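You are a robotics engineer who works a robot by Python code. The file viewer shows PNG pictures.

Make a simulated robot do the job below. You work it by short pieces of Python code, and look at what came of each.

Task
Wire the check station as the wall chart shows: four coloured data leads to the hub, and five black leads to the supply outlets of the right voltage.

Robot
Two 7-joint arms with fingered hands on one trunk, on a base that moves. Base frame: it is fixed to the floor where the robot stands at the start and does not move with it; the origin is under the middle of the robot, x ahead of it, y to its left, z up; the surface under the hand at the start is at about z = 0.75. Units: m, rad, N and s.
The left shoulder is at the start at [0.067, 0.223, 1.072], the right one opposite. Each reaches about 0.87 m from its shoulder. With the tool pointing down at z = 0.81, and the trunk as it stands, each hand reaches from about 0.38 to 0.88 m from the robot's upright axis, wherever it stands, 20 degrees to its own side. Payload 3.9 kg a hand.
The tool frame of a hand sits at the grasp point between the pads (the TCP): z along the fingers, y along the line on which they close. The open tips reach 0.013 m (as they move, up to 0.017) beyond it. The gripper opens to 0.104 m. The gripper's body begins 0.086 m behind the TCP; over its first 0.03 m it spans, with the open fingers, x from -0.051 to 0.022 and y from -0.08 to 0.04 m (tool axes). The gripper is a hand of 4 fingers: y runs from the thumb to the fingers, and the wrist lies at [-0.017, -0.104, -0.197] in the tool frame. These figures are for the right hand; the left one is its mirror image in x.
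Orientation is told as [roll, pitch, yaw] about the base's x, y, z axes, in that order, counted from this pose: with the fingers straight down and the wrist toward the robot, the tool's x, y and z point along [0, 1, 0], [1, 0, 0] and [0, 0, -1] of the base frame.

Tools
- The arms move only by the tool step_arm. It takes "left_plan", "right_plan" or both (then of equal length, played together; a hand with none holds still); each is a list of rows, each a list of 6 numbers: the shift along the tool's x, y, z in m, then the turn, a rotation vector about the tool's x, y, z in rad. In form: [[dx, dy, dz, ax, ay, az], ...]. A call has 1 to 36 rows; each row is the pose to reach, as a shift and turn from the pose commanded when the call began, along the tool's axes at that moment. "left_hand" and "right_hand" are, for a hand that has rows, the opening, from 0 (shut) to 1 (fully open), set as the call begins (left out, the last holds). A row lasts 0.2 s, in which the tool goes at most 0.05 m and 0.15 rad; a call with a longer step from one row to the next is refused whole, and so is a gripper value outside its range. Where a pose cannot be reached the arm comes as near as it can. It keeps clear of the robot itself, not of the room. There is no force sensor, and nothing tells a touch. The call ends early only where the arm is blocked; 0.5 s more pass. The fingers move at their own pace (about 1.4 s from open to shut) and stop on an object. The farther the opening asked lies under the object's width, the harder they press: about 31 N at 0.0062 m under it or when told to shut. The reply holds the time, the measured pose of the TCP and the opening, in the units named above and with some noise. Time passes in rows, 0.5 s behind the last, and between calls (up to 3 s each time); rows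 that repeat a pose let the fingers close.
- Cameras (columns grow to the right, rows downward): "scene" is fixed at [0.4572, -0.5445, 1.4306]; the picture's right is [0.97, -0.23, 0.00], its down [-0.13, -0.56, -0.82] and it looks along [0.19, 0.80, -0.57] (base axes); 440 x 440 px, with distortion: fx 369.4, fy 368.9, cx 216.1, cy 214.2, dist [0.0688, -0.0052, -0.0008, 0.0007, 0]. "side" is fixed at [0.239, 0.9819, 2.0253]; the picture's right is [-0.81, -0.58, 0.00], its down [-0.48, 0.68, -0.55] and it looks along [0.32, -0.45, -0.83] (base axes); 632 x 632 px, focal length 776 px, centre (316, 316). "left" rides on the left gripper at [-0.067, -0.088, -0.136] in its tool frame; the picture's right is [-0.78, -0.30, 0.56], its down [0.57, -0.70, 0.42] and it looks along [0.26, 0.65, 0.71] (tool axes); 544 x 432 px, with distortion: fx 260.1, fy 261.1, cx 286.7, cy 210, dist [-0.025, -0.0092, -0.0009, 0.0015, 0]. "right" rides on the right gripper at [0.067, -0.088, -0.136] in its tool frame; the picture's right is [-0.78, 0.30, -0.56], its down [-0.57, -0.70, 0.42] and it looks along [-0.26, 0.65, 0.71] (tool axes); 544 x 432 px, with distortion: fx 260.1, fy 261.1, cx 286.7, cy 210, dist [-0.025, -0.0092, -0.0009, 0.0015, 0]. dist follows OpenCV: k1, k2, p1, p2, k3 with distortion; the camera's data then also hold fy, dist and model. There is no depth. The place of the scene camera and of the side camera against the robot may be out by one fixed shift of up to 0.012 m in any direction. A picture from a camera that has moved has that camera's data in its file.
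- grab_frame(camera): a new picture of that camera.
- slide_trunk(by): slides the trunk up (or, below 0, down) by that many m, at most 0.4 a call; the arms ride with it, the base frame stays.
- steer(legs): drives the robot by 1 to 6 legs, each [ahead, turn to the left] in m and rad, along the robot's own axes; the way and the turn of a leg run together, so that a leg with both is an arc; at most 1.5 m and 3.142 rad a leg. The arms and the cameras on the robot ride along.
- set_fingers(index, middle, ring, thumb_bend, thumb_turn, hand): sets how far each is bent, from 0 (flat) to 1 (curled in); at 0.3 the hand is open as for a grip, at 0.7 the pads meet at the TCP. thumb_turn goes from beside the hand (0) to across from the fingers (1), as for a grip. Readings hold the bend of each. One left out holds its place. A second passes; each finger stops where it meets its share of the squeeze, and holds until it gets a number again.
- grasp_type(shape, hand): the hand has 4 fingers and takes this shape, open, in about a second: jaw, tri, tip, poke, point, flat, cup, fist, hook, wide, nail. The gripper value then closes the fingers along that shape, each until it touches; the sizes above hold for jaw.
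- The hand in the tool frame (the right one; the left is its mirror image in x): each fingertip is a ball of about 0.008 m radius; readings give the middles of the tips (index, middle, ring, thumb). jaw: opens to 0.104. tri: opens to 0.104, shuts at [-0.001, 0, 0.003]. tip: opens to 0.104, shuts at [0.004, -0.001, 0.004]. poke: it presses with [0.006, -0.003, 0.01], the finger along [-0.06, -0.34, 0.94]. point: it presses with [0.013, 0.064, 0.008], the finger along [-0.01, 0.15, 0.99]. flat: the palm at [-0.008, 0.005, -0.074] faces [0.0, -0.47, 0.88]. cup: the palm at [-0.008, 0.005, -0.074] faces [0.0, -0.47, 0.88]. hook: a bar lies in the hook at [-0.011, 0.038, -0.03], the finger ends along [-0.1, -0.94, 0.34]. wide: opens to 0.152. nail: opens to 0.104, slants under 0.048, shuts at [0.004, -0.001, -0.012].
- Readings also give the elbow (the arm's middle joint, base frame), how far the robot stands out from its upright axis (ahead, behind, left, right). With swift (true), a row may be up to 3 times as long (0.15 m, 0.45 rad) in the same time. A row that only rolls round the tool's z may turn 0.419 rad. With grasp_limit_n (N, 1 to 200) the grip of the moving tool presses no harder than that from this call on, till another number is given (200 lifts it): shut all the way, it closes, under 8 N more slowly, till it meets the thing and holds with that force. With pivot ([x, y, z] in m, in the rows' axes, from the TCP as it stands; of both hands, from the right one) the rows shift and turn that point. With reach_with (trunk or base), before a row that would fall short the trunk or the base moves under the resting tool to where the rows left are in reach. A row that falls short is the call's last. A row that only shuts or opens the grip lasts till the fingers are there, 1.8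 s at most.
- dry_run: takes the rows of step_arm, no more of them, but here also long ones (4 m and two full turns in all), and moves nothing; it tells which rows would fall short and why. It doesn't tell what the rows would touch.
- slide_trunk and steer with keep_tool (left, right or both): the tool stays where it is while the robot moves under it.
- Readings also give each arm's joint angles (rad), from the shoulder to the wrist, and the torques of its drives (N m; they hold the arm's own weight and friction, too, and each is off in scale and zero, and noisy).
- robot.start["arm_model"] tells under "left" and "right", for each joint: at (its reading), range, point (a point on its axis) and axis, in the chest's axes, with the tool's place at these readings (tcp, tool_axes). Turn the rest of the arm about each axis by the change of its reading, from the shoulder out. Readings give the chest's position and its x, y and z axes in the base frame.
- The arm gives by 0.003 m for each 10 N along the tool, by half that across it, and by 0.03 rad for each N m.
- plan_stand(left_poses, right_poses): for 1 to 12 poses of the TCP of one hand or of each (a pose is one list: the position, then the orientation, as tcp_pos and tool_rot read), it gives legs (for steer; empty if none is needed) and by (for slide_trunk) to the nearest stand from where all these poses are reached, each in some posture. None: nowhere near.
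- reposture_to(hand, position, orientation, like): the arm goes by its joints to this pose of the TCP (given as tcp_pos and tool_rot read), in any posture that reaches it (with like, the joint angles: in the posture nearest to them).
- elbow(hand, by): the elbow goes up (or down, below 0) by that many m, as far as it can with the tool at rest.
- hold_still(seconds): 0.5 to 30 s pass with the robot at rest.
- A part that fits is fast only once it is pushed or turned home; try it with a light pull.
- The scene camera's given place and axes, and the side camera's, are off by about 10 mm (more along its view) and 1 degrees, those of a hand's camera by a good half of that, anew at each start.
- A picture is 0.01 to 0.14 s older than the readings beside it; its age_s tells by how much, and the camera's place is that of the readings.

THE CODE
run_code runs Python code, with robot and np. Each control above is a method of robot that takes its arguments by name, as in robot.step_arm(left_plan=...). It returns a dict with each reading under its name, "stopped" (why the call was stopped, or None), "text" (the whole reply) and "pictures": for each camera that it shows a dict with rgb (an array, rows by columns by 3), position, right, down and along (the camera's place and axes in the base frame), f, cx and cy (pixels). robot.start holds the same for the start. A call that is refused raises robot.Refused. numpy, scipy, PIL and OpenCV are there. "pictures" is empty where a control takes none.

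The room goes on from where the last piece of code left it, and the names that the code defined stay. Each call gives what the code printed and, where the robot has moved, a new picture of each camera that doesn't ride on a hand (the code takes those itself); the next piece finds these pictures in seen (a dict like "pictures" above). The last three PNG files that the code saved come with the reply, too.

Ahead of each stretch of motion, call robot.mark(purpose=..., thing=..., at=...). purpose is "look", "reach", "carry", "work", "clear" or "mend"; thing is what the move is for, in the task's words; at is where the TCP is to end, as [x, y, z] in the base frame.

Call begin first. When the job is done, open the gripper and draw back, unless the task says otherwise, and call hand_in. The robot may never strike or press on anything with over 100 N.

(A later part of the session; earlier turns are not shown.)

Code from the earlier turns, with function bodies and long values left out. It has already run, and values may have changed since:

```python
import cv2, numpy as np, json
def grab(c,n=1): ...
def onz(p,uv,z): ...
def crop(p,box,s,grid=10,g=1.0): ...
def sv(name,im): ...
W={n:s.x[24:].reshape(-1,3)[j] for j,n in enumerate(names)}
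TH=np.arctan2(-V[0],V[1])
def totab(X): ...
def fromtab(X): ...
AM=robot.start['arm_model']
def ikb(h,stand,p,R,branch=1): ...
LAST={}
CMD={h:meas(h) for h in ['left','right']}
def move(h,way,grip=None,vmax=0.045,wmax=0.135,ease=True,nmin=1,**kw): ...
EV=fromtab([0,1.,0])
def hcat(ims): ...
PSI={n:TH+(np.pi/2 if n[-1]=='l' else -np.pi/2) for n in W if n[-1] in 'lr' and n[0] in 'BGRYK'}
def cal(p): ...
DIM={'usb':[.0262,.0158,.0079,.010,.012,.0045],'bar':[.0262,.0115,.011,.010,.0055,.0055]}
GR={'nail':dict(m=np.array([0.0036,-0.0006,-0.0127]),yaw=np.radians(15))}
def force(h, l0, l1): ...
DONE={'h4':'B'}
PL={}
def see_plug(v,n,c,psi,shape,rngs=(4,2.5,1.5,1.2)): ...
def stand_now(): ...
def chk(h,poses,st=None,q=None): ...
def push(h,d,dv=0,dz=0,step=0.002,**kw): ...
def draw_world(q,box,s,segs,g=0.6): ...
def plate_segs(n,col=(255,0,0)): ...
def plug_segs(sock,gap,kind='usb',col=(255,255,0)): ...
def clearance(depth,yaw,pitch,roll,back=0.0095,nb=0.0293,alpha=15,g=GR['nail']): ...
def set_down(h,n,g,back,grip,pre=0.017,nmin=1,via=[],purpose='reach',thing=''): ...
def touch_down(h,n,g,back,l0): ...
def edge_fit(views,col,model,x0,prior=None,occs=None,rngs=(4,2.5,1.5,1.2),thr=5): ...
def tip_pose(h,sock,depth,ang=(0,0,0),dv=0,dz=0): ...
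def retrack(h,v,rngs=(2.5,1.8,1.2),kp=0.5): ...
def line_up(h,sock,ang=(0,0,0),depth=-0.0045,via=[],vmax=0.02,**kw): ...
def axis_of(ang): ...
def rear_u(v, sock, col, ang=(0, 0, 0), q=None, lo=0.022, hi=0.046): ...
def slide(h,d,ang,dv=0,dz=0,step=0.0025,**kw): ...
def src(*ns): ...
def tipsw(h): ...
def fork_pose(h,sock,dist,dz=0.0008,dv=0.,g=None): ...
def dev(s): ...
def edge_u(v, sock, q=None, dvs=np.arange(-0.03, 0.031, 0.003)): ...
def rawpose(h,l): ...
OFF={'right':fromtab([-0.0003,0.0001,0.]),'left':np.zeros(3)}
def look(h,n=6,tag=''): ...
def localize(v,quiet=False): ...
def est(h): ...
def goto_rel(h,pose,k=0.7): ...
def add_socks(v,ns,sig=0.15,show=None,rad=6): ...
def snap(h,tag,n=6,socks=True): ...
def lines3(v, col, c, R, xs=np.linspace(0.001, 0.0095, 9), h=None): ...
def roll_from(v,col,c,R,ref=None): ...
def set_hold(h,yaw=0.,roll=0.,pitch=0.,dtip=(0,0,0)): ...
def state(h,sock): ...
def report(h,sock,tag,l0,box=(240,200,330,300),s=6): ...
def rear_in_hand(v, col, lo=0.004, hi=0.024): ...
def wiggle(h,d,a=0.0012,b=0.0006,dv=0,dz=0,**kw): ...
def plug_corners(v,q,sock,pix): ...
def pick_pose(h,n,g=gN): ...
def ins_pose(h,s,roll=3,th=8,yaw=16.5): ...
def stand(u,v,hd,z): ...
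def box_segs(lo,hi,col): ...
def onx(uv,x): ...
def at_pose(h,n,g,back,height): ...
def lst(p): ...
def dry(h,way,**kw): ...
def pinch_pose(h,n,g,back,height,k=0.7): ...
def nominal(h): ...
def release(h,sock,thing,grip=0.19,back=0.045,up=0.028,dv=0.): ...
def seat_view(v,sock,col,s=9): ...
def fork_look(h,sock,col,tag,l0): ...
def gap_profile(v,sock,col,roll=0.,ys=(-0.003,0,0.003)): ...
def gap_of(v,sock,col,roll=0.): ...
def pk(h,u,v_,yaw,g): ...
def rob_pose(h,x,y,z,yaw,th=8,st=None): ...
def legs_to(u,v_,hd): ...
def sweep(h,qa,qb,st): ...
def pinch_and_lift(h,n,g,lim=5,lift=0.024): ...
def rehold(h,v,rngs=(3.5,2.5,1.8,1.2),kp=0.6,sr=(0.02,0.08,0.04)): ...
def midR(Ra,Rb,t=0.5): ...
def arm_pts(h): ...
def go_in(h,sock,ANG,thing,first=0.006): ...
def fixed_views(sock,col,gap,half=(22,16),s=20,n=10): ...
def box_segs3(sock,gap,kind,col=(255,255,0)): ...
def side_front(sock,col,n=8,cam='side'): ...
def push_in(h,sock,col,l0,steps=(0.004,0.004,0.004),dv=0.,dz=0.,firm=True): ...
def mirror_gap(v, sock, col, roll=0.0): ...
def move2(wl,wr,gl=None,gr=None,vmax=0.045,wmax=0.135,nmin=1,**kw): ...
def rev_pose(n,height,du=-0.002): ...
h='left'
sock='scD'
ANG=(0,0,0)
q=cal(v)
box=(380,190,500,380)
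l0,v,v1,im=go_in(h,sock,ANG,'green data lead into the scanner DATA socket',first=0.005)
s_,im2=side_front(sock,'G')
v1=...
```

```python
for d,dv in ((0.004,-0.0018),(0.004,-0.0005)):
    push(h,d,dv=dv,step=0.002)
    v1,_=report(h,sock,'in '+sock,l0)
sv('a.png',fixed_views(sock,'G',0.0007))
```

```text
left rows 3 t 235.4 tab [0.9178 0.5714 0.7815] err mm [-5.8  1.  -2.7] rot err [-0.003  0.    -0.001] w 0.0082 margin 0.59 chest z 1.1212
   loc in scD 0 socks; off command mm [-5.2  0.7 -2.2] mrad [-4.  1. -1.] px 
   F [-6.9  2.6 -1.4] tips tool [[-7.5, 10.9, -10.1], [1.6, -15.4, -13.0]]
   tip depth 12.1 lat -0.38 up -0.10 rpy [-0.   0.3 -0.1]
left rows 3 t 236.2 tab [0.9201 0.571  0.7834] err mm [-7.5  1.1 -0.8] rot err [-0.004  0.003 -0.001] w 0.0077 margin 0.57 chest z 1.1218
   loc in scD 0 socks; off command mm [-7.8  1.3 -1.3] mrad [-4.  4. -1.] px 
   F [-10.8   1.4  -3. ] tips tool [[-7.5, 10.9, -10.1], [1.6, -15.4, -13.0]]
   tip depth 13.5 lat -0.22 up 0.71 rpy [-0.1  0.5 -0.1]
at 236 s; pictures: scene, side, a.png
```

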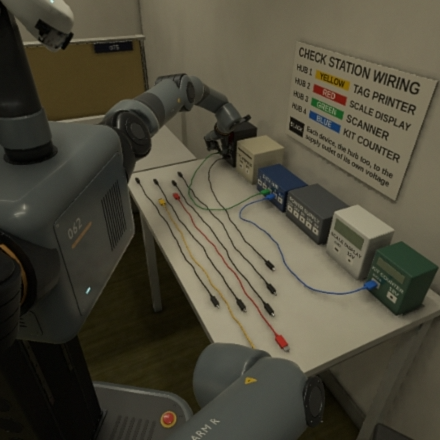

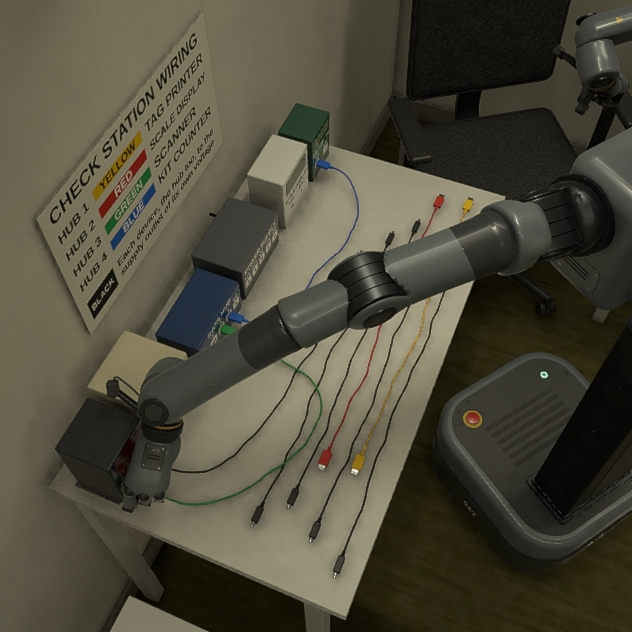

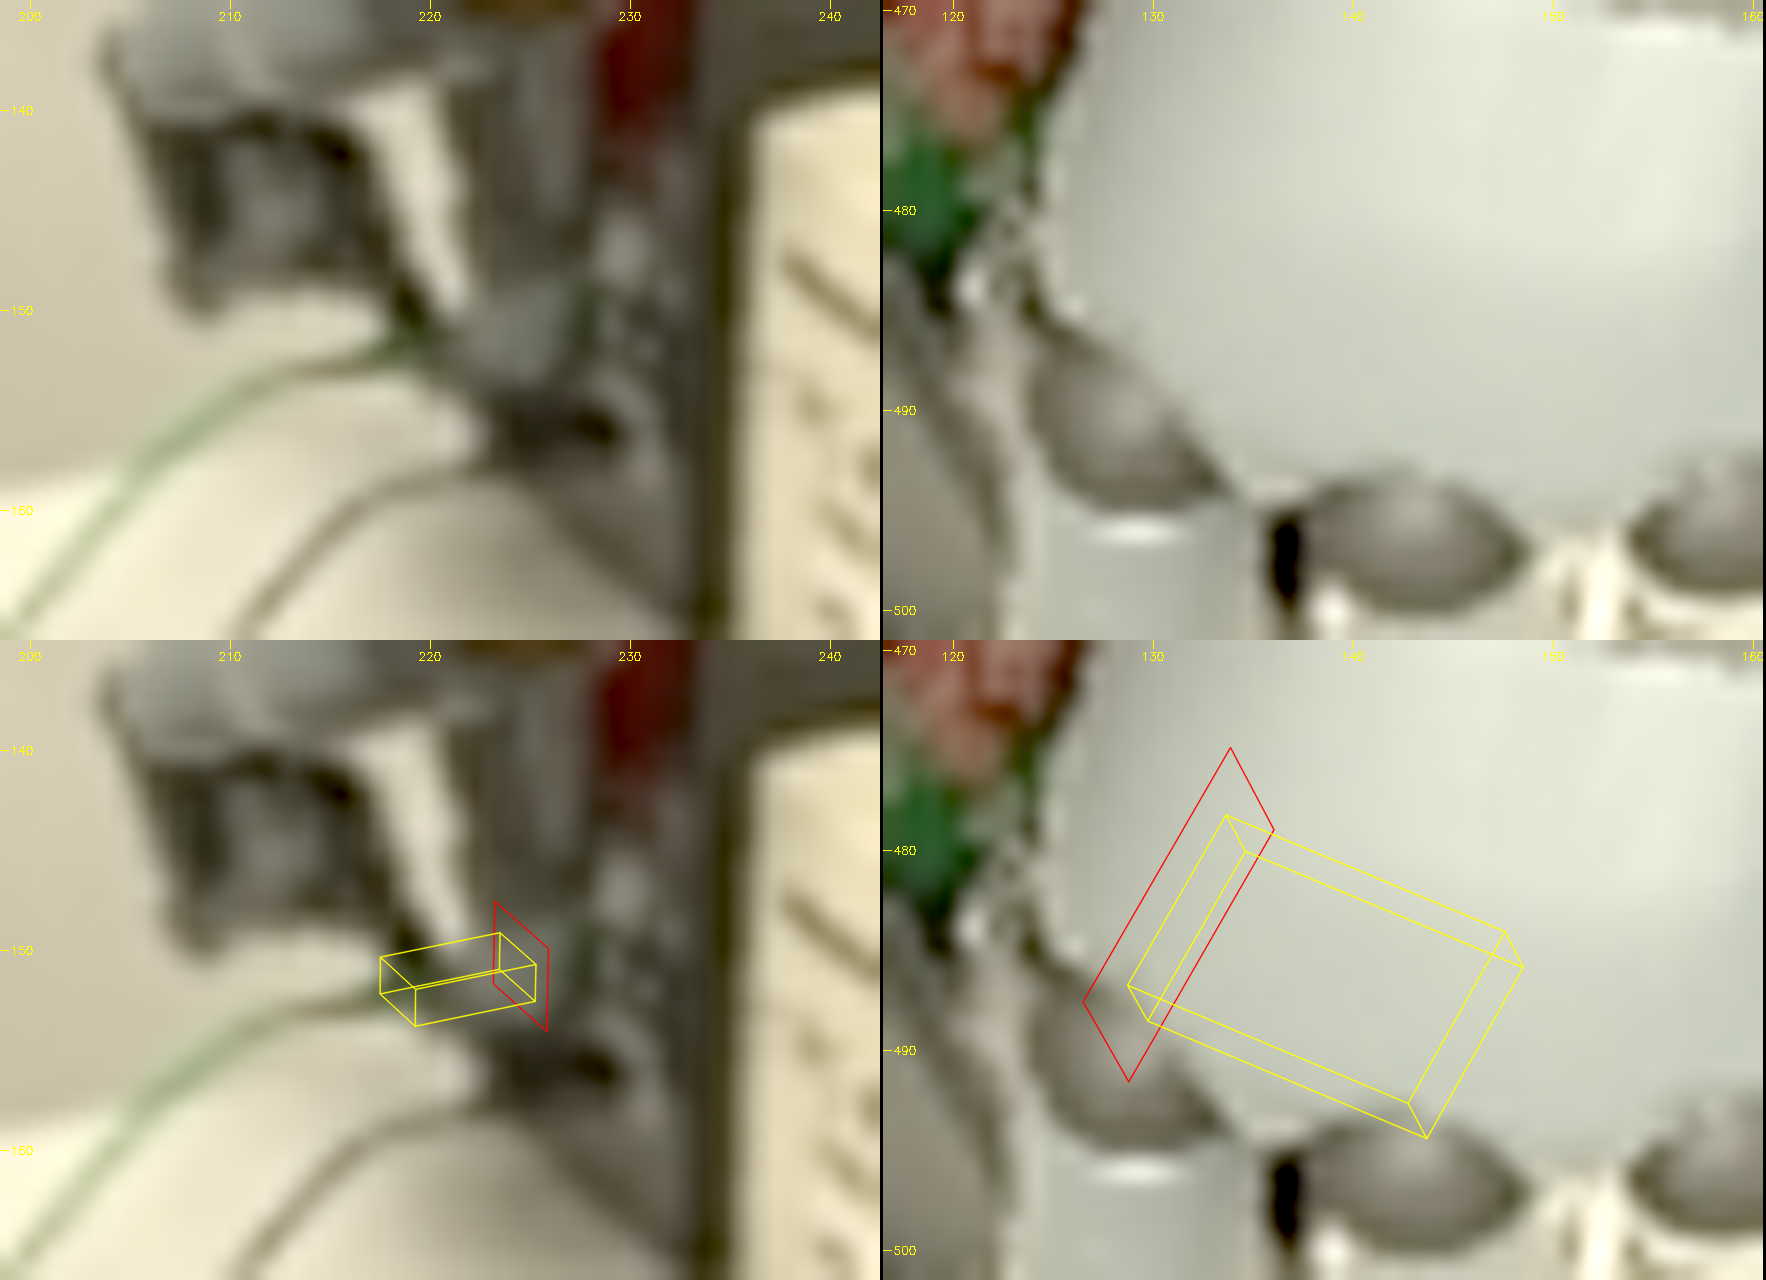

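```python
push(h,0.0035,dz=-0.0004,step=0.002)
v1,_=report(h,sock,'in '+sock,l0)
```

```text
left rows 2 t 237.1 tab [0.9237 0.573  0.7827] err mm [-7.4  3.1 -1.1] rot err [-0.     0.001 -0.002] w 0.0076 margin 0.53 chest z 1.1219
   loc in scD 0 socks; off command mm [-6.6  2.4 -1. ] mrad [-1.  1. -1.] px 
   F [-10.6   1.8   0.2] tips tool [[-7.5, 10.9, -10.1], [5.8, -14.7, -13.9]]
   tip depth 18.2 lat 0.79 up 0.73 rpy [ 0.1  0.3 -0.2]
at 237 s; pictures: scene, side
```

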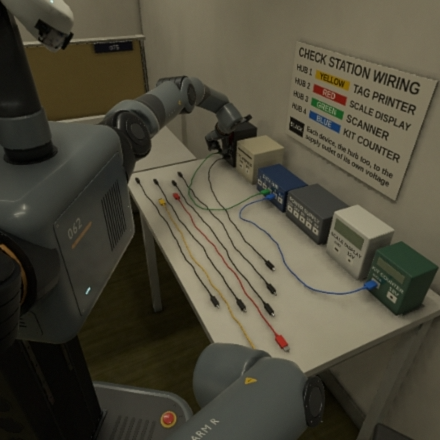

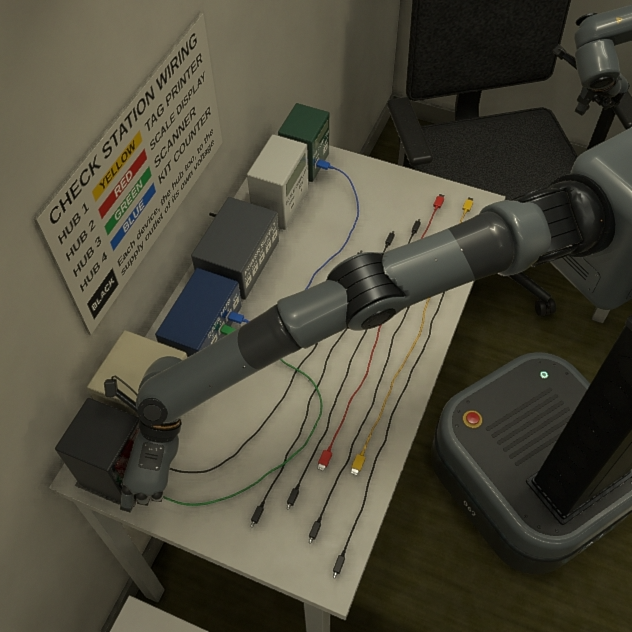

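```python
push(h,-0.009,step=0.003); v1,_=report(h,sock,'unload '+sock,l0)
DONE[sock]='G'
v=release(h,sock,'green data lead',grip=0.235,back=0.06,up=0.03)
mirror_gap(v,sock,'G'); gap_of(v,sock,'G'); sv('a.png',seat_view(v,sock,'G')); sv('b.png',v['rgb'])
```

```text
left rows 3 t 238.1 tab [0.923  0.5696 0.7818] err mm [ 0.9 -0.3 -2. ] rot err [-0.004 -0.007 -0.004] w 0.0076 margin 0.59 chest z 1.1222
   loc unload scD 0 socks; off command mm [ 0.7  0.7 -0.7] mrad [-4. -7. -5.] px 
   F [0.2 2.5 3.4] tips tool [[-7.5, 10.9, -10.1], [4.7, -14.6, -11.9]]
   tip depth 16.5 lat -1.00 up 1.28 rpy [-0.1 -0.2 -0.4]
left rows 1 t 239.8 tab [0.9206 0.5733 0.784 ] err mm [-1.5  3.4  0.2] rot err [-0.006 -0.003 -0.004] w 0.0294 margin 0.59 chest z 1.1225
left rows 5 t 241.3 tab [0.8621 0.5705 0.8103] err mm [ 0.1  0.6 -3.5] rot err [-0.001 -0.006  0.004] w 0.0257 margin 0.6 chest z 1.1216
   loc after scD 0 socks; off command mm [-0.5  0.1 -3.5] mrad [-3. -6.  5.] px 
   scD: front 0.5 mirror -1.8 view 5.9 deg -> gap 0.89
   scD front 0.2 rear 27.4
at 241 s; pictures: scene, side, a.png, b.png
```

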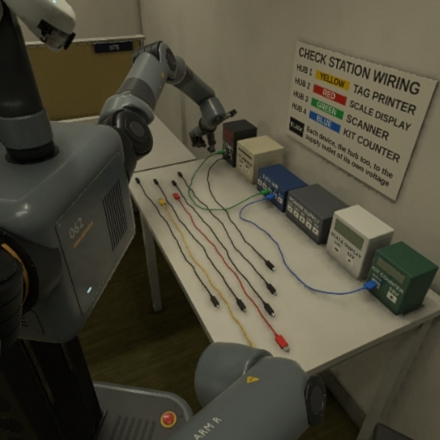

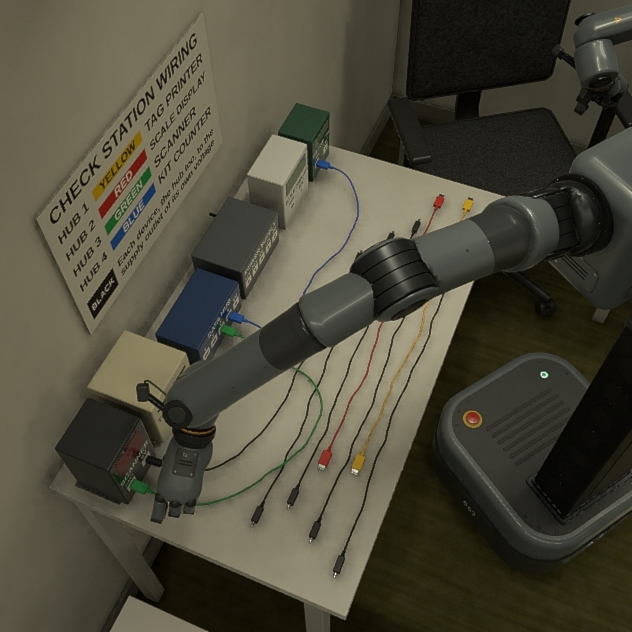

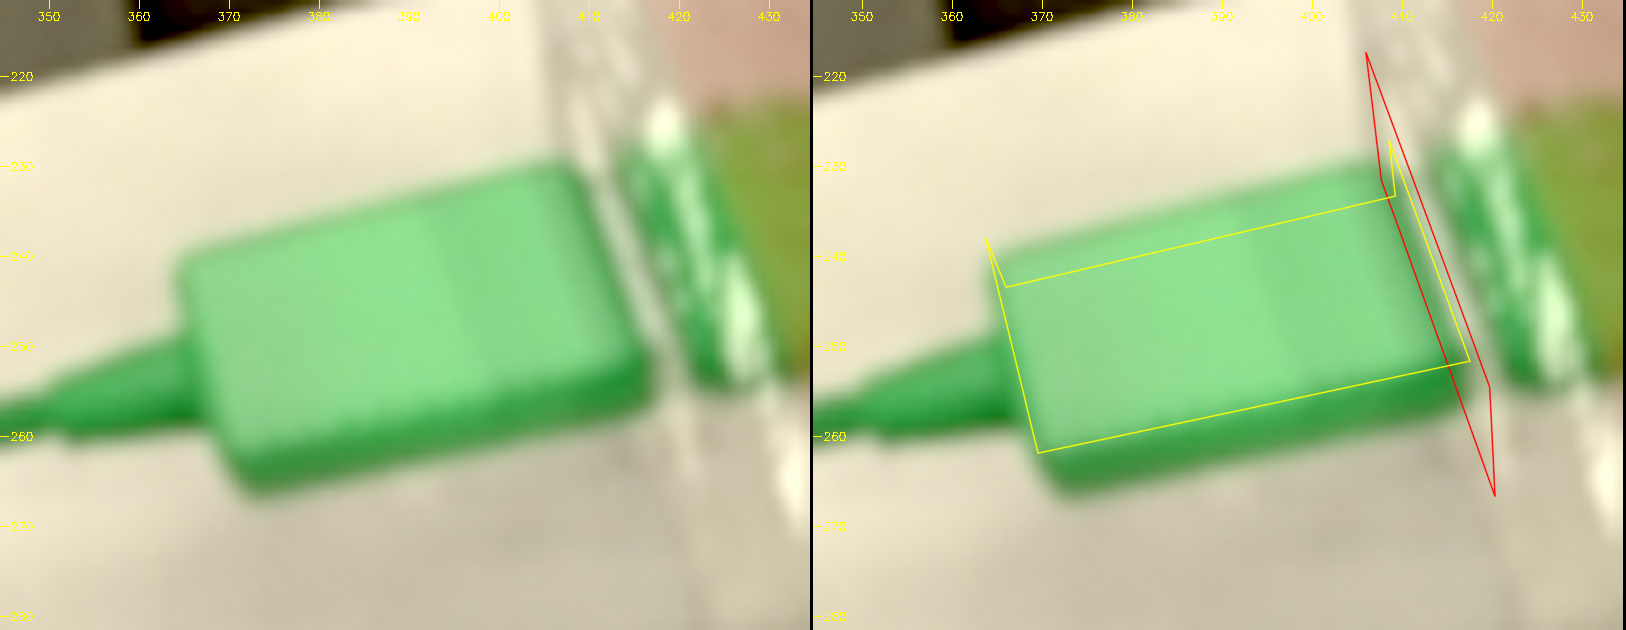

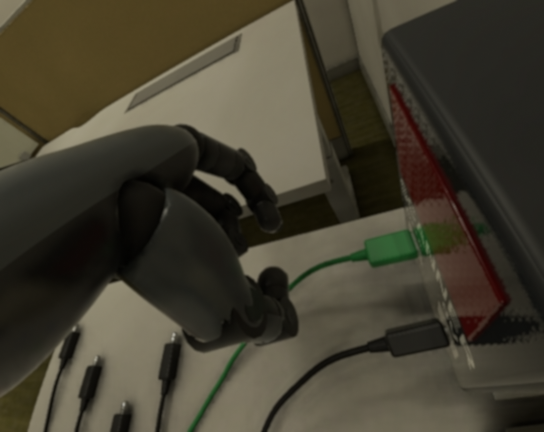

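```python
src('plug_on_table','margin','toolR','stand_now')
pc_=grab('scene',10); qc=cal(dict(pc_,cam='scene',hand=None))
sv('a.png',crop(qc,(200,230,320,360),8,10,0.7))
print({k:(np.round(totab(PL[k][0]),3).tolist(),round(np.degrees(PL[k][1]-TH))) for k in PL})
print({k:(np.round(totab(W[k]),3).tolist(),round(np.degrees(PSI[k]-TH))) for k in PSI})
```

```text
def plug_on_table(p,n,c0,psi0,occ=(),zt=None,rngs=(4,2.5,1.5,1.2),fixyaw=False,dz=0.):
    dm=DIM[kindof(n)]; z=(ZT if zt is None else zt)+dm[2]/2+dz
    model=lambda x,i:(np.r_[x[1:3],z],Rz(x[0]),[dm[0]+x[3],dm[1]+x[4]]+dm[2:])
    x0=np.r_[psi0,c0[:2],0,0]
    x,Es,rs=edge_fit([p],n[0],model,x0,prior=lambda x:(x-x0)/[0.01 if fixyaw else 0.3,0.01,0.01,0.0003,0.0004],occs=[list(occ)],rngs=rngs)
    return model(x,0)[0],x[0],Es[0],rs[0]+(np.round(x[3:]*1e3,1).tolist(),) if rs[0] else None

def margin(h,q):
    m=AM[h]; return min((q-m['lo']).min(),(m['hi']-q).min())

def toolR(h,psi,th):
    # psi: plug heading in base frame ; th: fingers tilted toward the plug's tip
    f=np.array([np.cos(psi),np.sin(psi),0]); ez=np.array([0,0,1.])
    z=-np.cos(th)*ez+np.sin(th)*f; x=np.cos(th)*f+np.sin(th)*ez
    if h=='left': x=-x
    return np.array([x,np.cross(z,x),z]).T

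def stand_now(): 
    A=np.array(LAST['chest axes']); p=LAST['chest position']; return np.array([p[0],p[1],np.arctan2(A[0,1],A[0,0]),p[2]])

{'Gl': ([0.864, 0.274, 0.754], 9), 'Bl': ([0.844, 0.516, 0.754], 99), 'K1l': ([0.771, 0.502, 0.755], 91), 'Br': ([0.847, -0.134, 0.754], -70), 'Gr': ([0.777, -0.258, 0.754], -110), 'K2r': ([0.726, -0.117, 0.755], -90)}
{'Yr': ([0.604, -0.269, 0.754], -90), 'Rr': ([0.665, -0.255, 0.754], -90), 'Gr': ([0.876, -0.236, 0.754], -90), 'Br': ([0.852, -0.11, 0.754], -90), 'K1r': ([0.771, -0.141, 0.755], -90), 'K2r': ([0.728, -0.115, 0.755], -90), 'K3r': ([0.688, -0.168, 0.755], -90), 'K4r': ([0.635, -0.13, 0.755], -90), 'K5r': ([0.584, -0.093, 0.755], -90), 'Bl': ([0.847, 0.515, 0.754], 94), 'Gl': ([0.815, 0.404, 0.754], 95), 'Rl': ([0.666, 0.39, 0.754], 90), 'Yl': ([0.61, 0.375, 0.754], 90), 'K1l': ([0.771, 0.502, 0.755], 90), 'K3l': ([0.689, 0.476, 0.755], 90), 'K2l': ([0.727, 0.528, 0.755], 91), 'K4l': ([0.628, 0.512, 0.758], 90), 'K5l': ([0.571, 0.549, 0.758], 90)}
at 241 s; pictures: a.png
```

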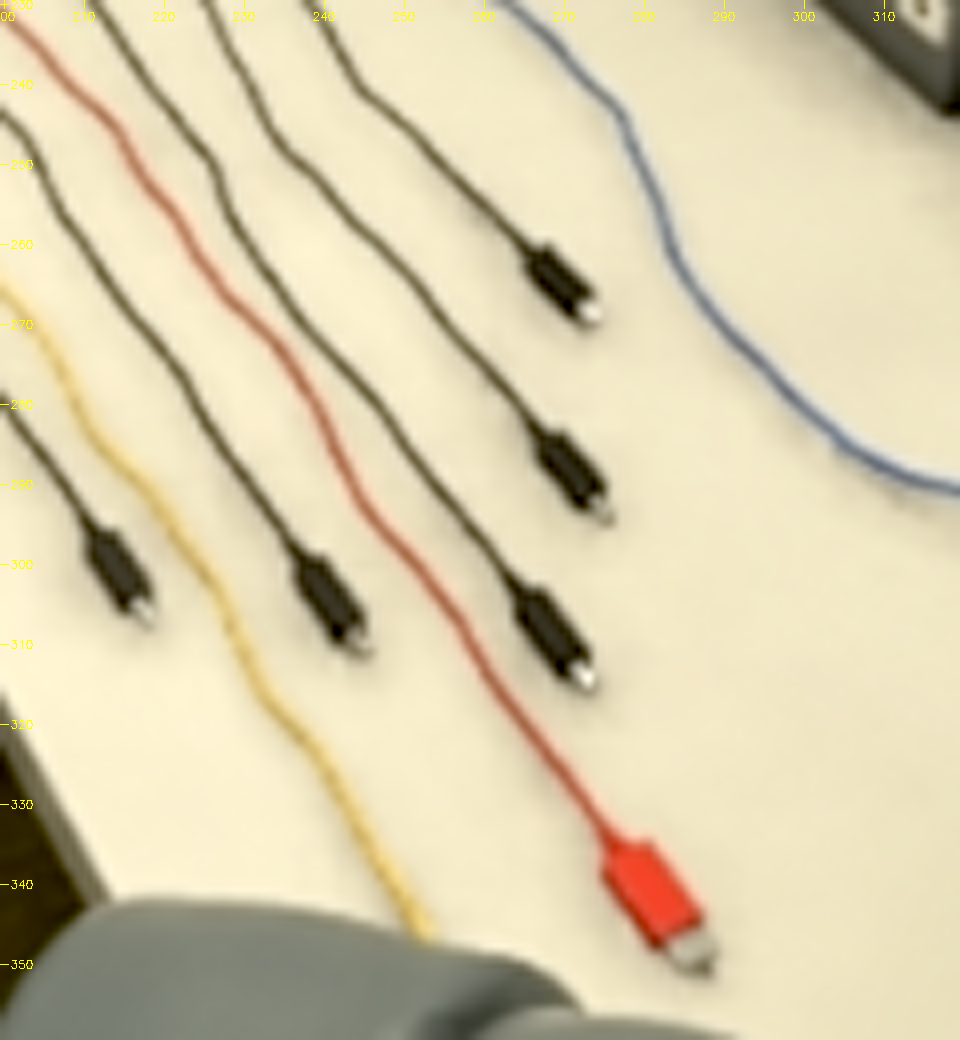

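```python
def from_px(q,rear,front,z):
    a,b=onz(q,rear,z)[0],onz(q,front,z)[0]; return (a+b)/2,np.arctan2(*(b-a)[1::-1])
c,psi=from_px(qc,(266.3,261.2),(272.2,267.8),0.7555); print(np.round(totab(c),4),np.degrees(psi-TH))
c2,psi2=from_px(qc,(267.5,284.3),(273.6,292),0.7555); print(np.round(totab(c2),4),np.degrees(psi2-TH))
PL['K1r']=(c+(PL['K2r'][0]-c2),TH-np.radians(86))
print(AM['left']['lo'],AM['left']['hi'])
st=stand_now(); print(np.round(totab(np.r_[st[:2],0]),3),np.degrees(st[2]-TH),st[3])
for nn in ('K1r','K2r'):
  for th in (10,12,15):
    g=dict(GR['bar'],th=np.radians(th))
    out=[]
    for dz in (0,0.05,0.1):
        s2=st+[0,0,0,dz]; m,q_=ikb('left',s2,*at_pose('left',nn,g,0.009,0.007)); out.append(round(m,2))
    m,q_=ikb('left',st,*at_pose('left',nn,g,0.009,0.007)); print(nn,th,out,np.round(q_,2))
for s_ in ('p5','kcP','p4','p3'):
    print(s_,[round(ikb('left',st+[0,0,0,dz],*ins_pose('left',s_,4,15,18))[0],2) for dz in (0,0.05,0.1)],np.round(ikb('left',st,*ins_pose('left',s_,4,15,18))[1],2))
```

```text
[ 0.7699 -0.0418  0.7555] -89.04794343723317
[ 0.7269 -0.1158  0.7555] -90.48086485350431
[-1.15192 -0.40143 -2.56563  0.03491 -2.86234 -2.00713 -3.00197] [2.96706 2.56563 2.56563 2.51327 2.86234 2.00713 3.00197]
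[ 0.26  -0.062  0.   ] -34.84546423156246 1.1216
K1r 10 [np.float64(0.2), np.float64(0.14), np.float64(0.07)] [ 0.97  1.59 -1.54  2.31 -2.62  1.28 -0.77]
K1r 12 [np.float64(0.19), np.float64(0.11), np.float64(0.03)] [ 0.92  1.61 -1.5   2.32 -2.64  1.24 -0.75]
K1r 15 [np.float64(0.18), np.float64(0.07), -1] [ 0.85  1.64 -1.44  2.34 -2.68  1.19 -0.73]
K2r 10 [np.float64(0.24), np.float64(0.25), np.float64(0.2)] [ 1.34  1.26 -1.86  2.28 -2.54  1.4  -0.56]
K2r 12 [np.float64(0.22), np.float64(0.21), np.float64(0.16)] [ 1.3   1.29 -1.83  2.3  -2.57  1.39 -0.56]
K2r 15 [np.float64(0.19), np.float64(0.15), np.float64(0.09)] [ 1.24  1.33 -1.78  2.32 -2.63  1.35 -0.55]
p5 [np.float64(0.4), np.float64(0.46), np.float64(0.52)] [ 1.36  1.2  -1.79  1.37 -1.71  1.61 -0.11]
Traceback (most recent call last):
  File "code173", line 16, in <module>
    print(s_,[round(ikb('left',st+[0,0,0,dz],*ins_pose('left',s_,4,15,18))[0],2) for dz in (0,0.05,0.1)],np.round(ikb('left',st,*ins_pose('left',s_,4,15,18))[1],2))
                                                                                                         ~~~~~~~~^^^^^^^^^^^^^^^^^^^^^^^^^^^^^^^^^^^^^^^^^^^^^^^^^^
TypeError: unsupported operand type(s) for *: 'NoneType' and 'float'
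at 241 s; pictures: none, as the robot has not moved
```

```python
q5=ikb('left',st,*ins_pose('left','p5',4,15,18))[1]
for dz in (-0.04,0,0.05,0.1):
  for roll in (4,-4,12):
    print(dz,roll,chk('left',[ins_pose('left',s_,roll,15,18) for s_ in ('p5','sdD','sdP','kcD','kcP')],st+[0,0,0,dz],q5))
g=dict(GR['bar'],th=np.radians(13))
Pk=at_pose('left','K1r',g,0.009,0.028)
p0,Ra=CMD['left']
way=[(fromtab([0.80,0.47,0.86]),midR(Ra,Pk[1],0.05)),(fromtab([0.79,0.22,0.87]),midR(Ra,Pk[1],0.35)),(fromtab([0.78,0.02,0.82]),midR(Ra,Pk[1],0.85)),Pk]
print(chk('left',way)); dry('left',way)
```

```text
-0.04 4 [0.35, 0.32, 0.3, 0.22, -1]
-0.04 -4 [0.42, 0.4, 0.39, 0.33, 0.27]
-0.04 12 [0.27, 0.24, 0.21, 0.1, -1]
0 4 [0.4, 0.36, 0.34, 0.25, -1]
0 -4 [0.48, 0.45, 0.43, 0.37, 0.27]
0 12 [0.32, 0.28, 0.24, -1, -1]
0.05 4 [0.46, 0.41, 0.38, 0.17, -1]
0.05 -4 [0.55, 0.51, 0.48, 0.41, -1]
0.05 12 [0.38, 0.32, 0.28, -1, -1]
0.1 4 [0.52, 0.47, 0.43, -1, -1]
0.1 -4 [0.62, 0.56, 0.53, 0.24, -1]
0.1 12 [0.43, 0.37, 0.32, -1, -1]
[0.2, 0.16, 0.1, 0.15]
dry: every row is in reach | left fingertips at the last pose, as now bent (base frame): [[0.776, 0.147, 0.777], [0.742, 0.157, 0.806], [0.728, 0.172, 0.809], [0.738, 0.132, 0.777]]
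at 241 s; pictures: scene, side
```

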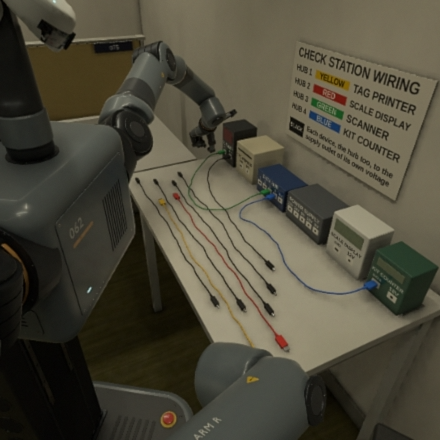

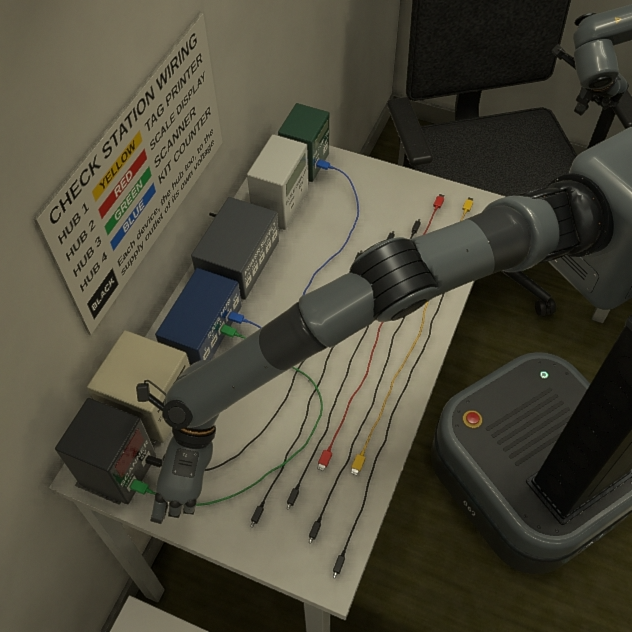

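```python
h='left'; n='K1r'
robot.mark(purpose='reach',thing="scanner's black lead, free plug",at=lst(Pk[0]))
move(h,way,grip=0.2)
v=snap(h,'over '+n); c,psi,im=see_plug(v,n,*PL[n],'nail',rngs=(6,4,2.5,1.5,1.2)); sv('a.png',im); sv('b.png',v['rgb'])
```

```text
left rows 17 t 245.1 tab [ 0.7709 -0.0332  0.7633] err mm [ 0.6 -1.2 -1.4] rot err [-0.004 -0.002 -0.001] w 0.0206 margin 0.15 chest z 1.1219
    hP(x) [ 0.8 -0.4] | p1 [0.6 0. ] | p2 [ 0.8 -0. ] | p3 [0.9 0. ] | p4 [0.9 0.1] | p5 [0.9 0.1] | sdD [0.9 0.4] | sdP [1.  0.5]
   loc over K1r 7 socks; off command mm [-0.8 -2.  -0.3] mrad [-6. -3. -1.] px 0.12
   plug K1r [ 0.7702 -0.0417  0.7553] moved [0.7 1.2] yaw -86.6 (67, 0.07, [0.6, -0.6]) tips [[-7.1, 17.8, 23.5], [-4.4, -19.4, 21.3]]
at 245 s; pictures: scene, side, a.png, b.png
```

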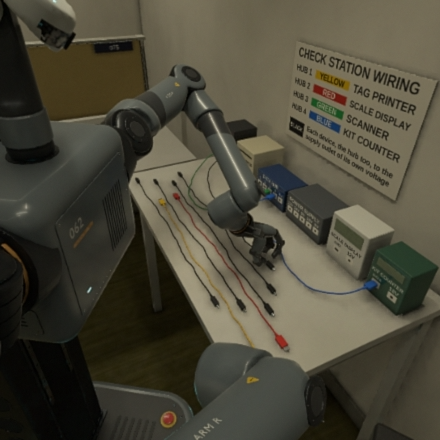

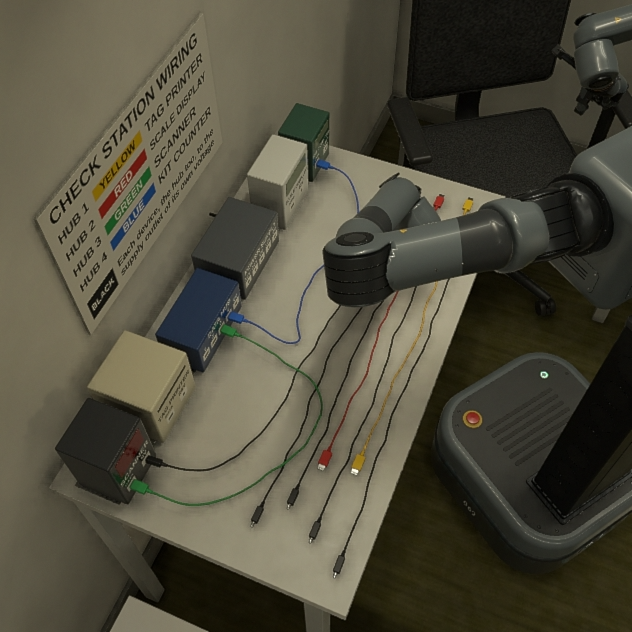

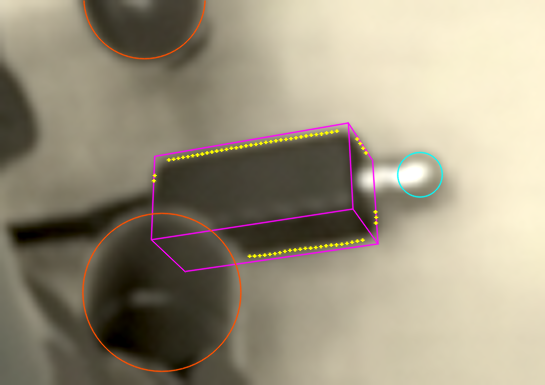

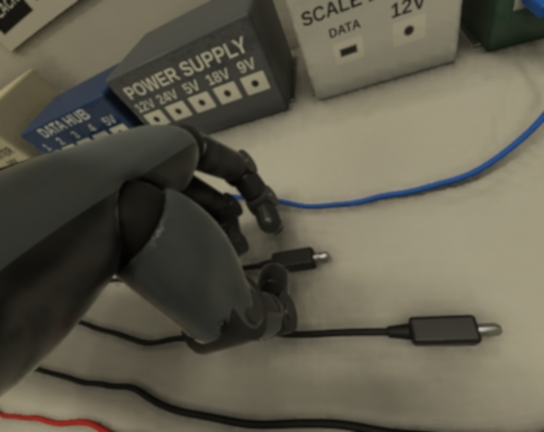

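```python
move(h,[pinch_pose(h,n,g,0.0085,g['press'])],vmax=0.008)
im=pinch_and_lift(h,n,g); sv('a.png',im)
sock='p5'; ANG=(0,0,0)
Pe=tip_pose(h,sock,-0.05,ANG,dz=0.002); p0,Ra=CMD[h]
way=[(fromtab([0.80,-0.025,0.80]),midR(Ra,Pe[1],0.45)),Pe]
print(np.round(totab(Pe[0]),3), chk(h,way+[tip_pose(h,sock,0.014,ANG)])); dry(h,way)
```

```text
left rows 4 t 246.2 tab [ 0.7709 -0.0309  0.7457] err mm [-0.8 -0.9  2. ] rot err [-0.004 -0.01   0.   ] w 0.0209 margin 0.18 chest z 1.1221
left rows 1 t 247.3 tab [ 0.7713 -0.0313  0.7441] err mm [-0.4 -1.3  0.4] rot err [-0.004 -0.004  0.001] w 0.0081 margin 0.18 chest z 1.122
    hP [0.3 0.4] | p1 [-0.1  0.6] | p2 [-0.   0.6] | p3 [0.  0.6] | p4 [-0.   0.7] | p5 [-0.2  0.6]
   loc pinch K1r 6 socks; off command mm [-0.9 -1.8  1.9] mrad [-3. -7.  2.] px 0.24
   plug K1r [ 0.7692 -0.0418  0.7553] moved [-1.  -0.1] yaw -88.4 (50, 0.05, [0.7, -0.5]) tips [[-8.4, 11.8, 3.9], [-7.1, -13.5, 3.9]]
pinch K1r shift mm [0.01 0.03 0.  ] rot deg [0.1 0.4 0.1] dim [ 0.2 -1. ] [(50, 0.04)] tip moved [-0.01  0.08 -0.2 ]
left rows 4 t 248.6 tab [ 0.7699 -0.0302  0.7681] err mm [-1.8 -0.2  0.4] rot err [-0.001 -0.005  0.001] w 0.0065 margin 0.14 chest z 1.1208
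    hP(x) [ 0.3 -0.8] | p1(x) [ 0.  -0.6] | p2 [ 0.3 -0.2] | p3 [ 0.4 -0.2] | p4 [ 0.4 -0.1] | p5 [ 0.4 -0.1] | sdD [0.3 0.3] | sdP [0.4 0.4]
   loc lift K1r 6 socks; off command mm [-1.6 -1.1  0.4] mrad [-3. -7.  2.] px 0.13
lift K1r shift mm [ 0.18 -0.65 -0.04] rot deg [ 0.1  1.5 -1.9] dim [ 0.  -1.2] [(49, 0.05)] tip moved [ 0.08 -1.72 -0.89]
   in hand: pinch moved [ 0.1  -0.67 -0.06] tip turned [ 0.   -0.7  -1.46] fit rpy [-0.   1.1 -2. ]
   tips [[-7.9, 8.9, -12.1], [-0.8, -15.4, -13.8]] [[-8.2, 8.8, -10.8], [0.0, -14.7, -13.7]]
[ 0.858 -0.004  0.782] [0.35, 0.37, 0.39]
dry: every row is in reach | left fingertips at the last pose, as now bent (base frame): [[0.836, 0.198, 0.795], [0.816, 0.173, 0.83], [0.801, 0.159, 0.831], [0.841, 0.174, 0.795]]
at 249 s; pictures: scene, side, a.png
```

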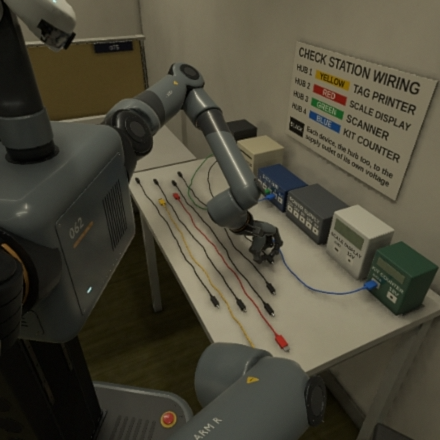

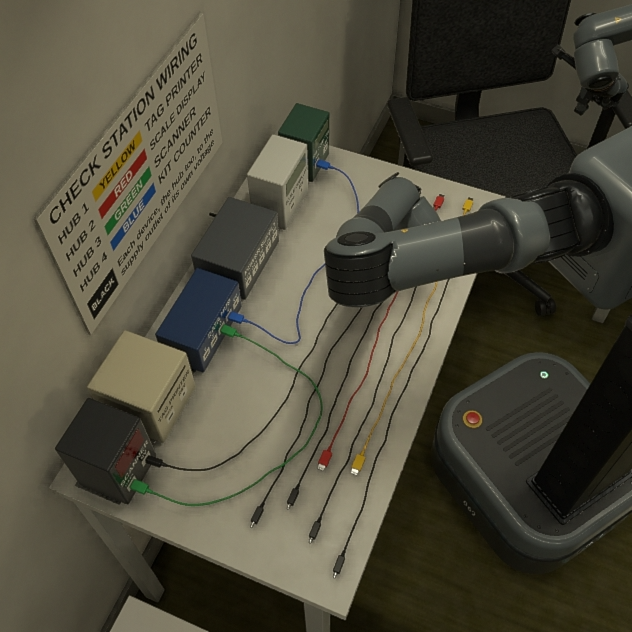

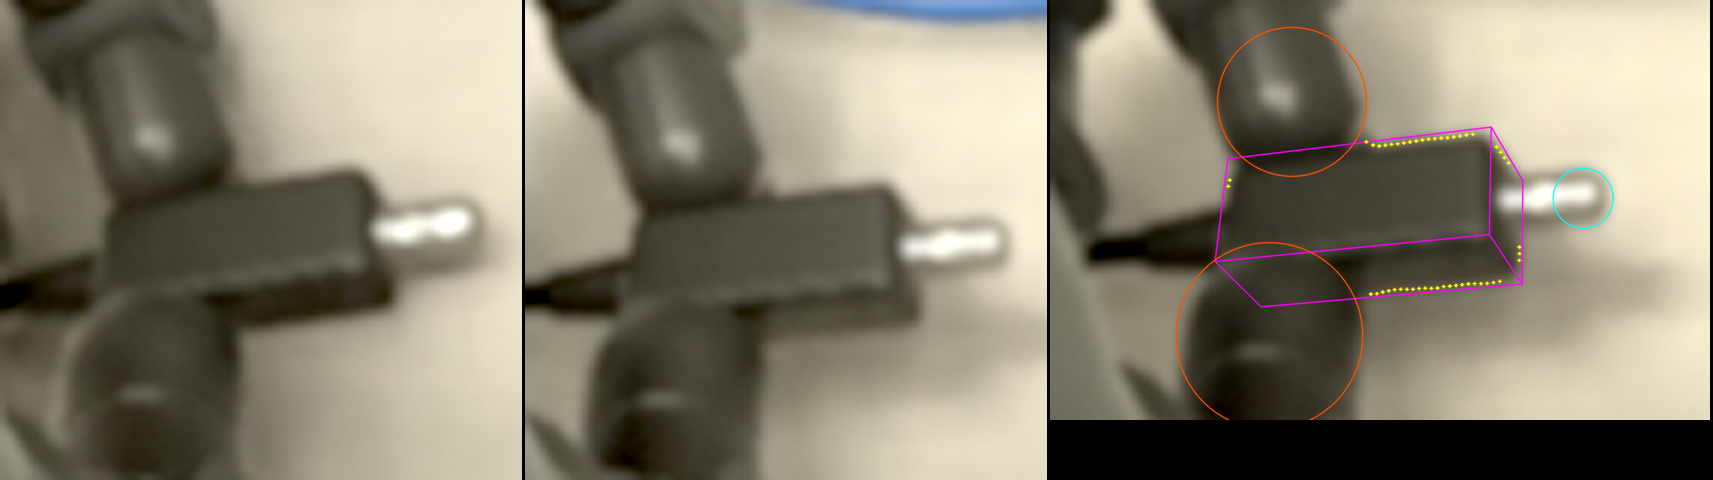

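```python
robot.mark(purpose='carry',thing="scanner's black lead to the 9V outlet",at=lst(Pe[0]))
move(h,way,grip=0,grasp_limit_n=14,vmax=0.03)
v=snap(h,'before '+sock); im=rehold(h,v,kp=0.8); state(h,sock); sv('a.png',v['rgb']); sv('b.png',im)
```

```text
left rows 13 t 251.8 tab [ 0.8569 -0.0042  0.7812] err mm [-0.9 -0.3 -1.1] rot err [-0.004 -0.002 -0.001] w 0.0057 margin 0.13 chest z 1.1212
    p2 [ 1.6 -1.5] | p3 [ 1.7 -1.8] | p4 [ 2.  -1.7] | p5(x) [ 2.3 -1.7]
   loc before p5 3 socks; off command mm [-0.6 -0.5 -0.6] mrad [-4. -2. -1.] px 0.21
before p5 shift mm [ 0.19 -0.1  -0.03] rot deg [ 0.  -3.2  1. ] dim [-0.  -1.2] [(49, 0.04)] tip moved [0.3  0.46 1.78]
   in hand: pinch moved [ 0.52 -0.82 -0.08] tip turned [0.   0.05 0.11] fit rpy [-0.  -1.  -0.3]
   tip depth -50.3 lat 0.08 up 3.06 rpy [-0.3 -2.9  1.3]
at 252 s; pictures: scene, side, a.png, b.png
```

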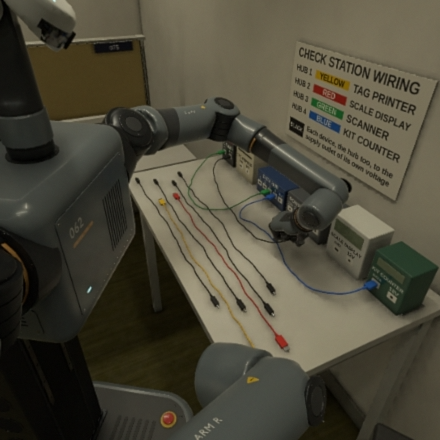

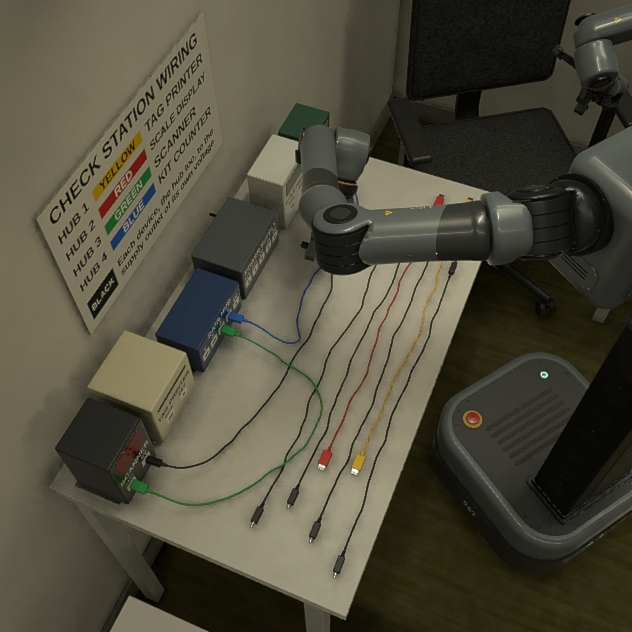

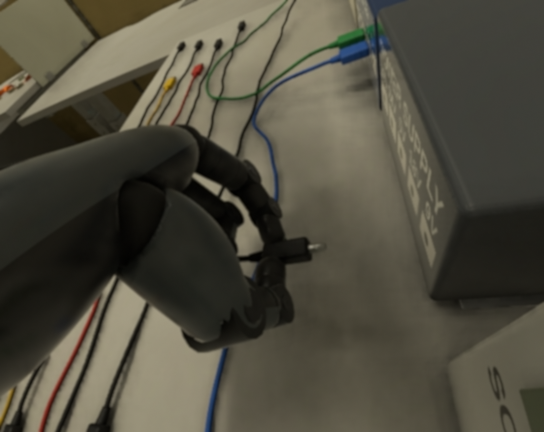

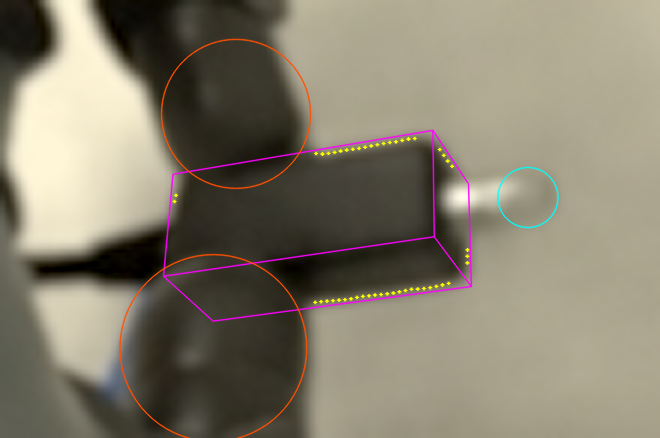

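```python
print(LAST['left_joint angles']); dry(h,[tip_pose(h,sock,0.02,ANG)])
l0,v,v1,im=go_in(h,sock,ANG,"scanner's black lead into the 9V outlet",first=0.005); sv('a.png',im); sv('b.png',v1['rgb'])
```

```text
[0.902, 1.255, -1.169, 1.602, -1.963, 1.881, 0.031]
dry: every row is in reach | left fingertips at the last pose, as now bent (base frame): [[0.904, 0.214, 0.793], [0.884, 0.19, 0.833], [0.869, 0.177, 0.835], [0.909, 0.19, 0.793]]
left rows 4 t 253.0 tab [ 0.9024 -0.0039  0.7803] err mm [-0.9 -0.5 -0.4] rot err [-0.003 -0.006 -0.004] w 0.0057 margin 0.14 chest z 1.1212
   loc at p5 0 socks; off command mm [-0.2 -0.4 -0.3] mrad [-3. -6. -4.] px 
   tip depth -3.9 lat -0.20 up 0.23 rpy [-0.  -0.3 -0.2]
   elbow, wrist [[0.729, 0.161, 1.088], [0.878, -0.123, 0.967], [0.877, -0.089, 0.924]] [0.949, 1.199, -1.178, 1.401, -1.988, 1.868, -0.155]
left rows 4 t 254.3 tab [ 0.9109 -0.0041  0.7803] err mm [-1.3 -0.8 -0.3] rot err [-0.005 -0.005  0.001] w 0.0055 margin 0.15 chest z 1.1212
   loc in p5 0 socks; off command mm [-1.5 -0.1 -0.4] mrad [-4. -5. -0.] px 
   F [-2.6  0.2 -0.5] tips tool [[-8.2, 7.8, -11.7], [0.0, -14.7, -13.7]]
   tip depth 3.7 lat 0.37 up -0.04 rpy [-0.1 -0.2  0. ]
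at 254 s; pictures: scene, side, a.png, b.png
```

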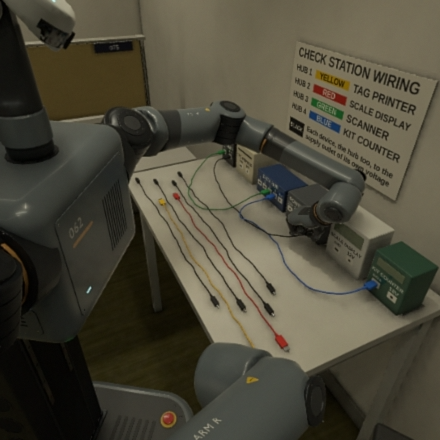

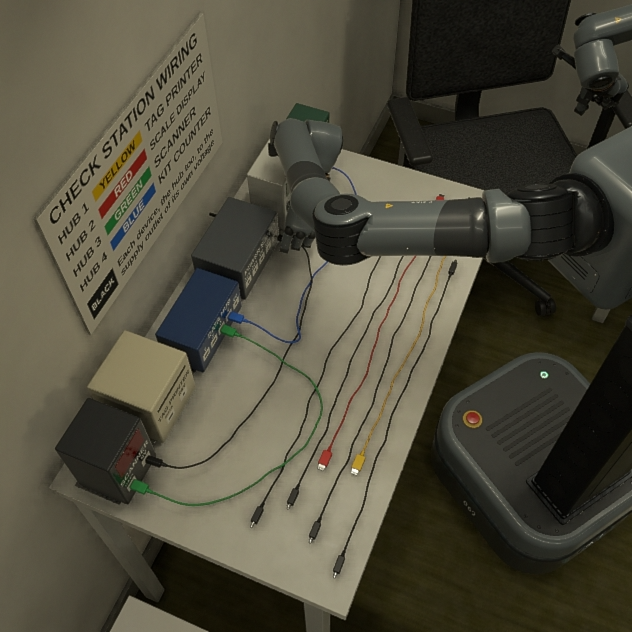

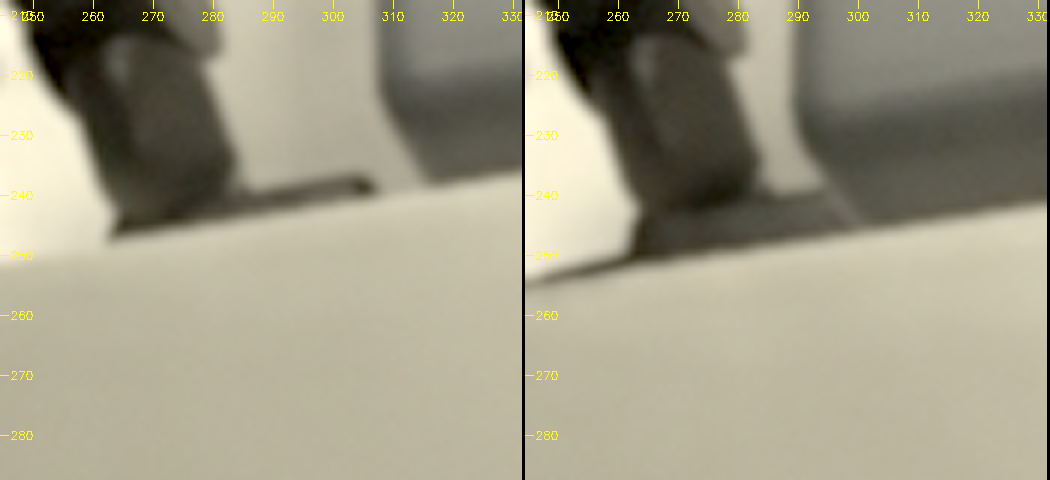

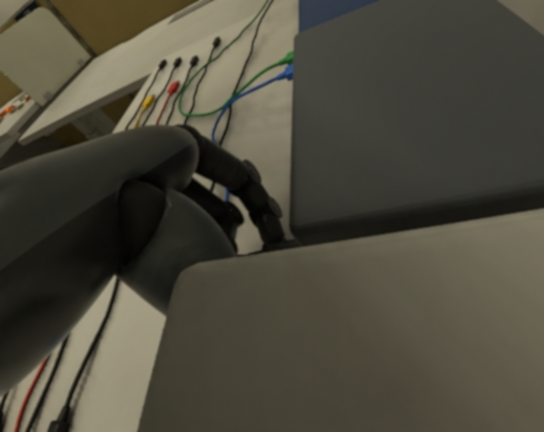

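```python
def drive(h,sock,l0,steps,first=True,k=0.7):
    e=state(h,sock)
    for i,d in enumerate(steps):
        push(h,d,dv=float(np.clip(-k*e[1],-0.001,0.001)),dz=float(np.clip(-k*e[2],-0.0007,0.0007)),step=0.0021,**(dict(grip=0,grasp_limit_n=30) if i==0 and first else {}))
        v1=snap(h,'in '+sock,3,socks=False); F=force(h,l0,LAST); print('   F',F,'tips tool',np.round(v1['tips'][[0,3]]*1e3,1).tolist()); e=state(h,sock)
        if F[0]<-12.5: break
    return v1
v1=drive(h,sock,l0,(0.004,0.004,0.004))
```

```text
tip depth 3.7 lat 0.37 up -0.04 rpy [-0.1 -0.2  0. ]
left rows 2 t 255.2 tab [ 0.9143 -0.0041  0.7816] err mm [-1.9 -0.6  1. ] rot err [-0.005 -0.005  0.001] w 0.0037 margin 0.15 chest z 1.1221
   loc in p5 0 socks; off command mm [-2.2  0.2  0.6] mrad [-4. -5.  0.] px 
   F [-4.1  0.5 -0.2] tips tool [[-8.1, 8.3, -10.5], [1.6, -13.2, -13.4]]
   tip depth 7.0 lat 0.40 up 1.01 rpy [-0.1 -0.3  0. ]
left rows 2 t 256.0 tab [ 0.9166 -0.0043  0.7801] err mm [-3.6 -0.5  0.2] rot err [-0.004 -0.004 -0.002] w 0.0033 margin 0.15 chest z 1.1227
   loc in p5 0 socks; off command mm [-4.2 -0.   0.2] mrad [-3. -5. -2.] px 
   F [-7.8  0.6 -0.8] tips tool [[-8.1, 8.3, -10.5], [1.8, -11.3, -14.3]]
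   tip depth 9.0 lat -0.18 up -0.10 rpy [-0.1 -0.3 -0.1]
left rows 2 t 256.8 tab [ 0.9207 -0.0059  0.7807] err mm [-3.5 -2.3  0.7] rot err [-0.003 -0.007 -0.   ] w 0.0033 margin 0.15 chest z 1.1227
   loc in p5 0 socks; off command mm [-3.9 -0.3  1.1] mrad [-3. -6. -0.] px 
   F [-7.6  0.4 -1.3] tips tool [[-8.1, 8.3, -10.5], [3.2, -12.7, -14.3]]
   tip depth 13.3 lat -0.29 up 0.85 rpy [-0.  -0.3  0. ]
at 257 s; pictures: scene, side
```

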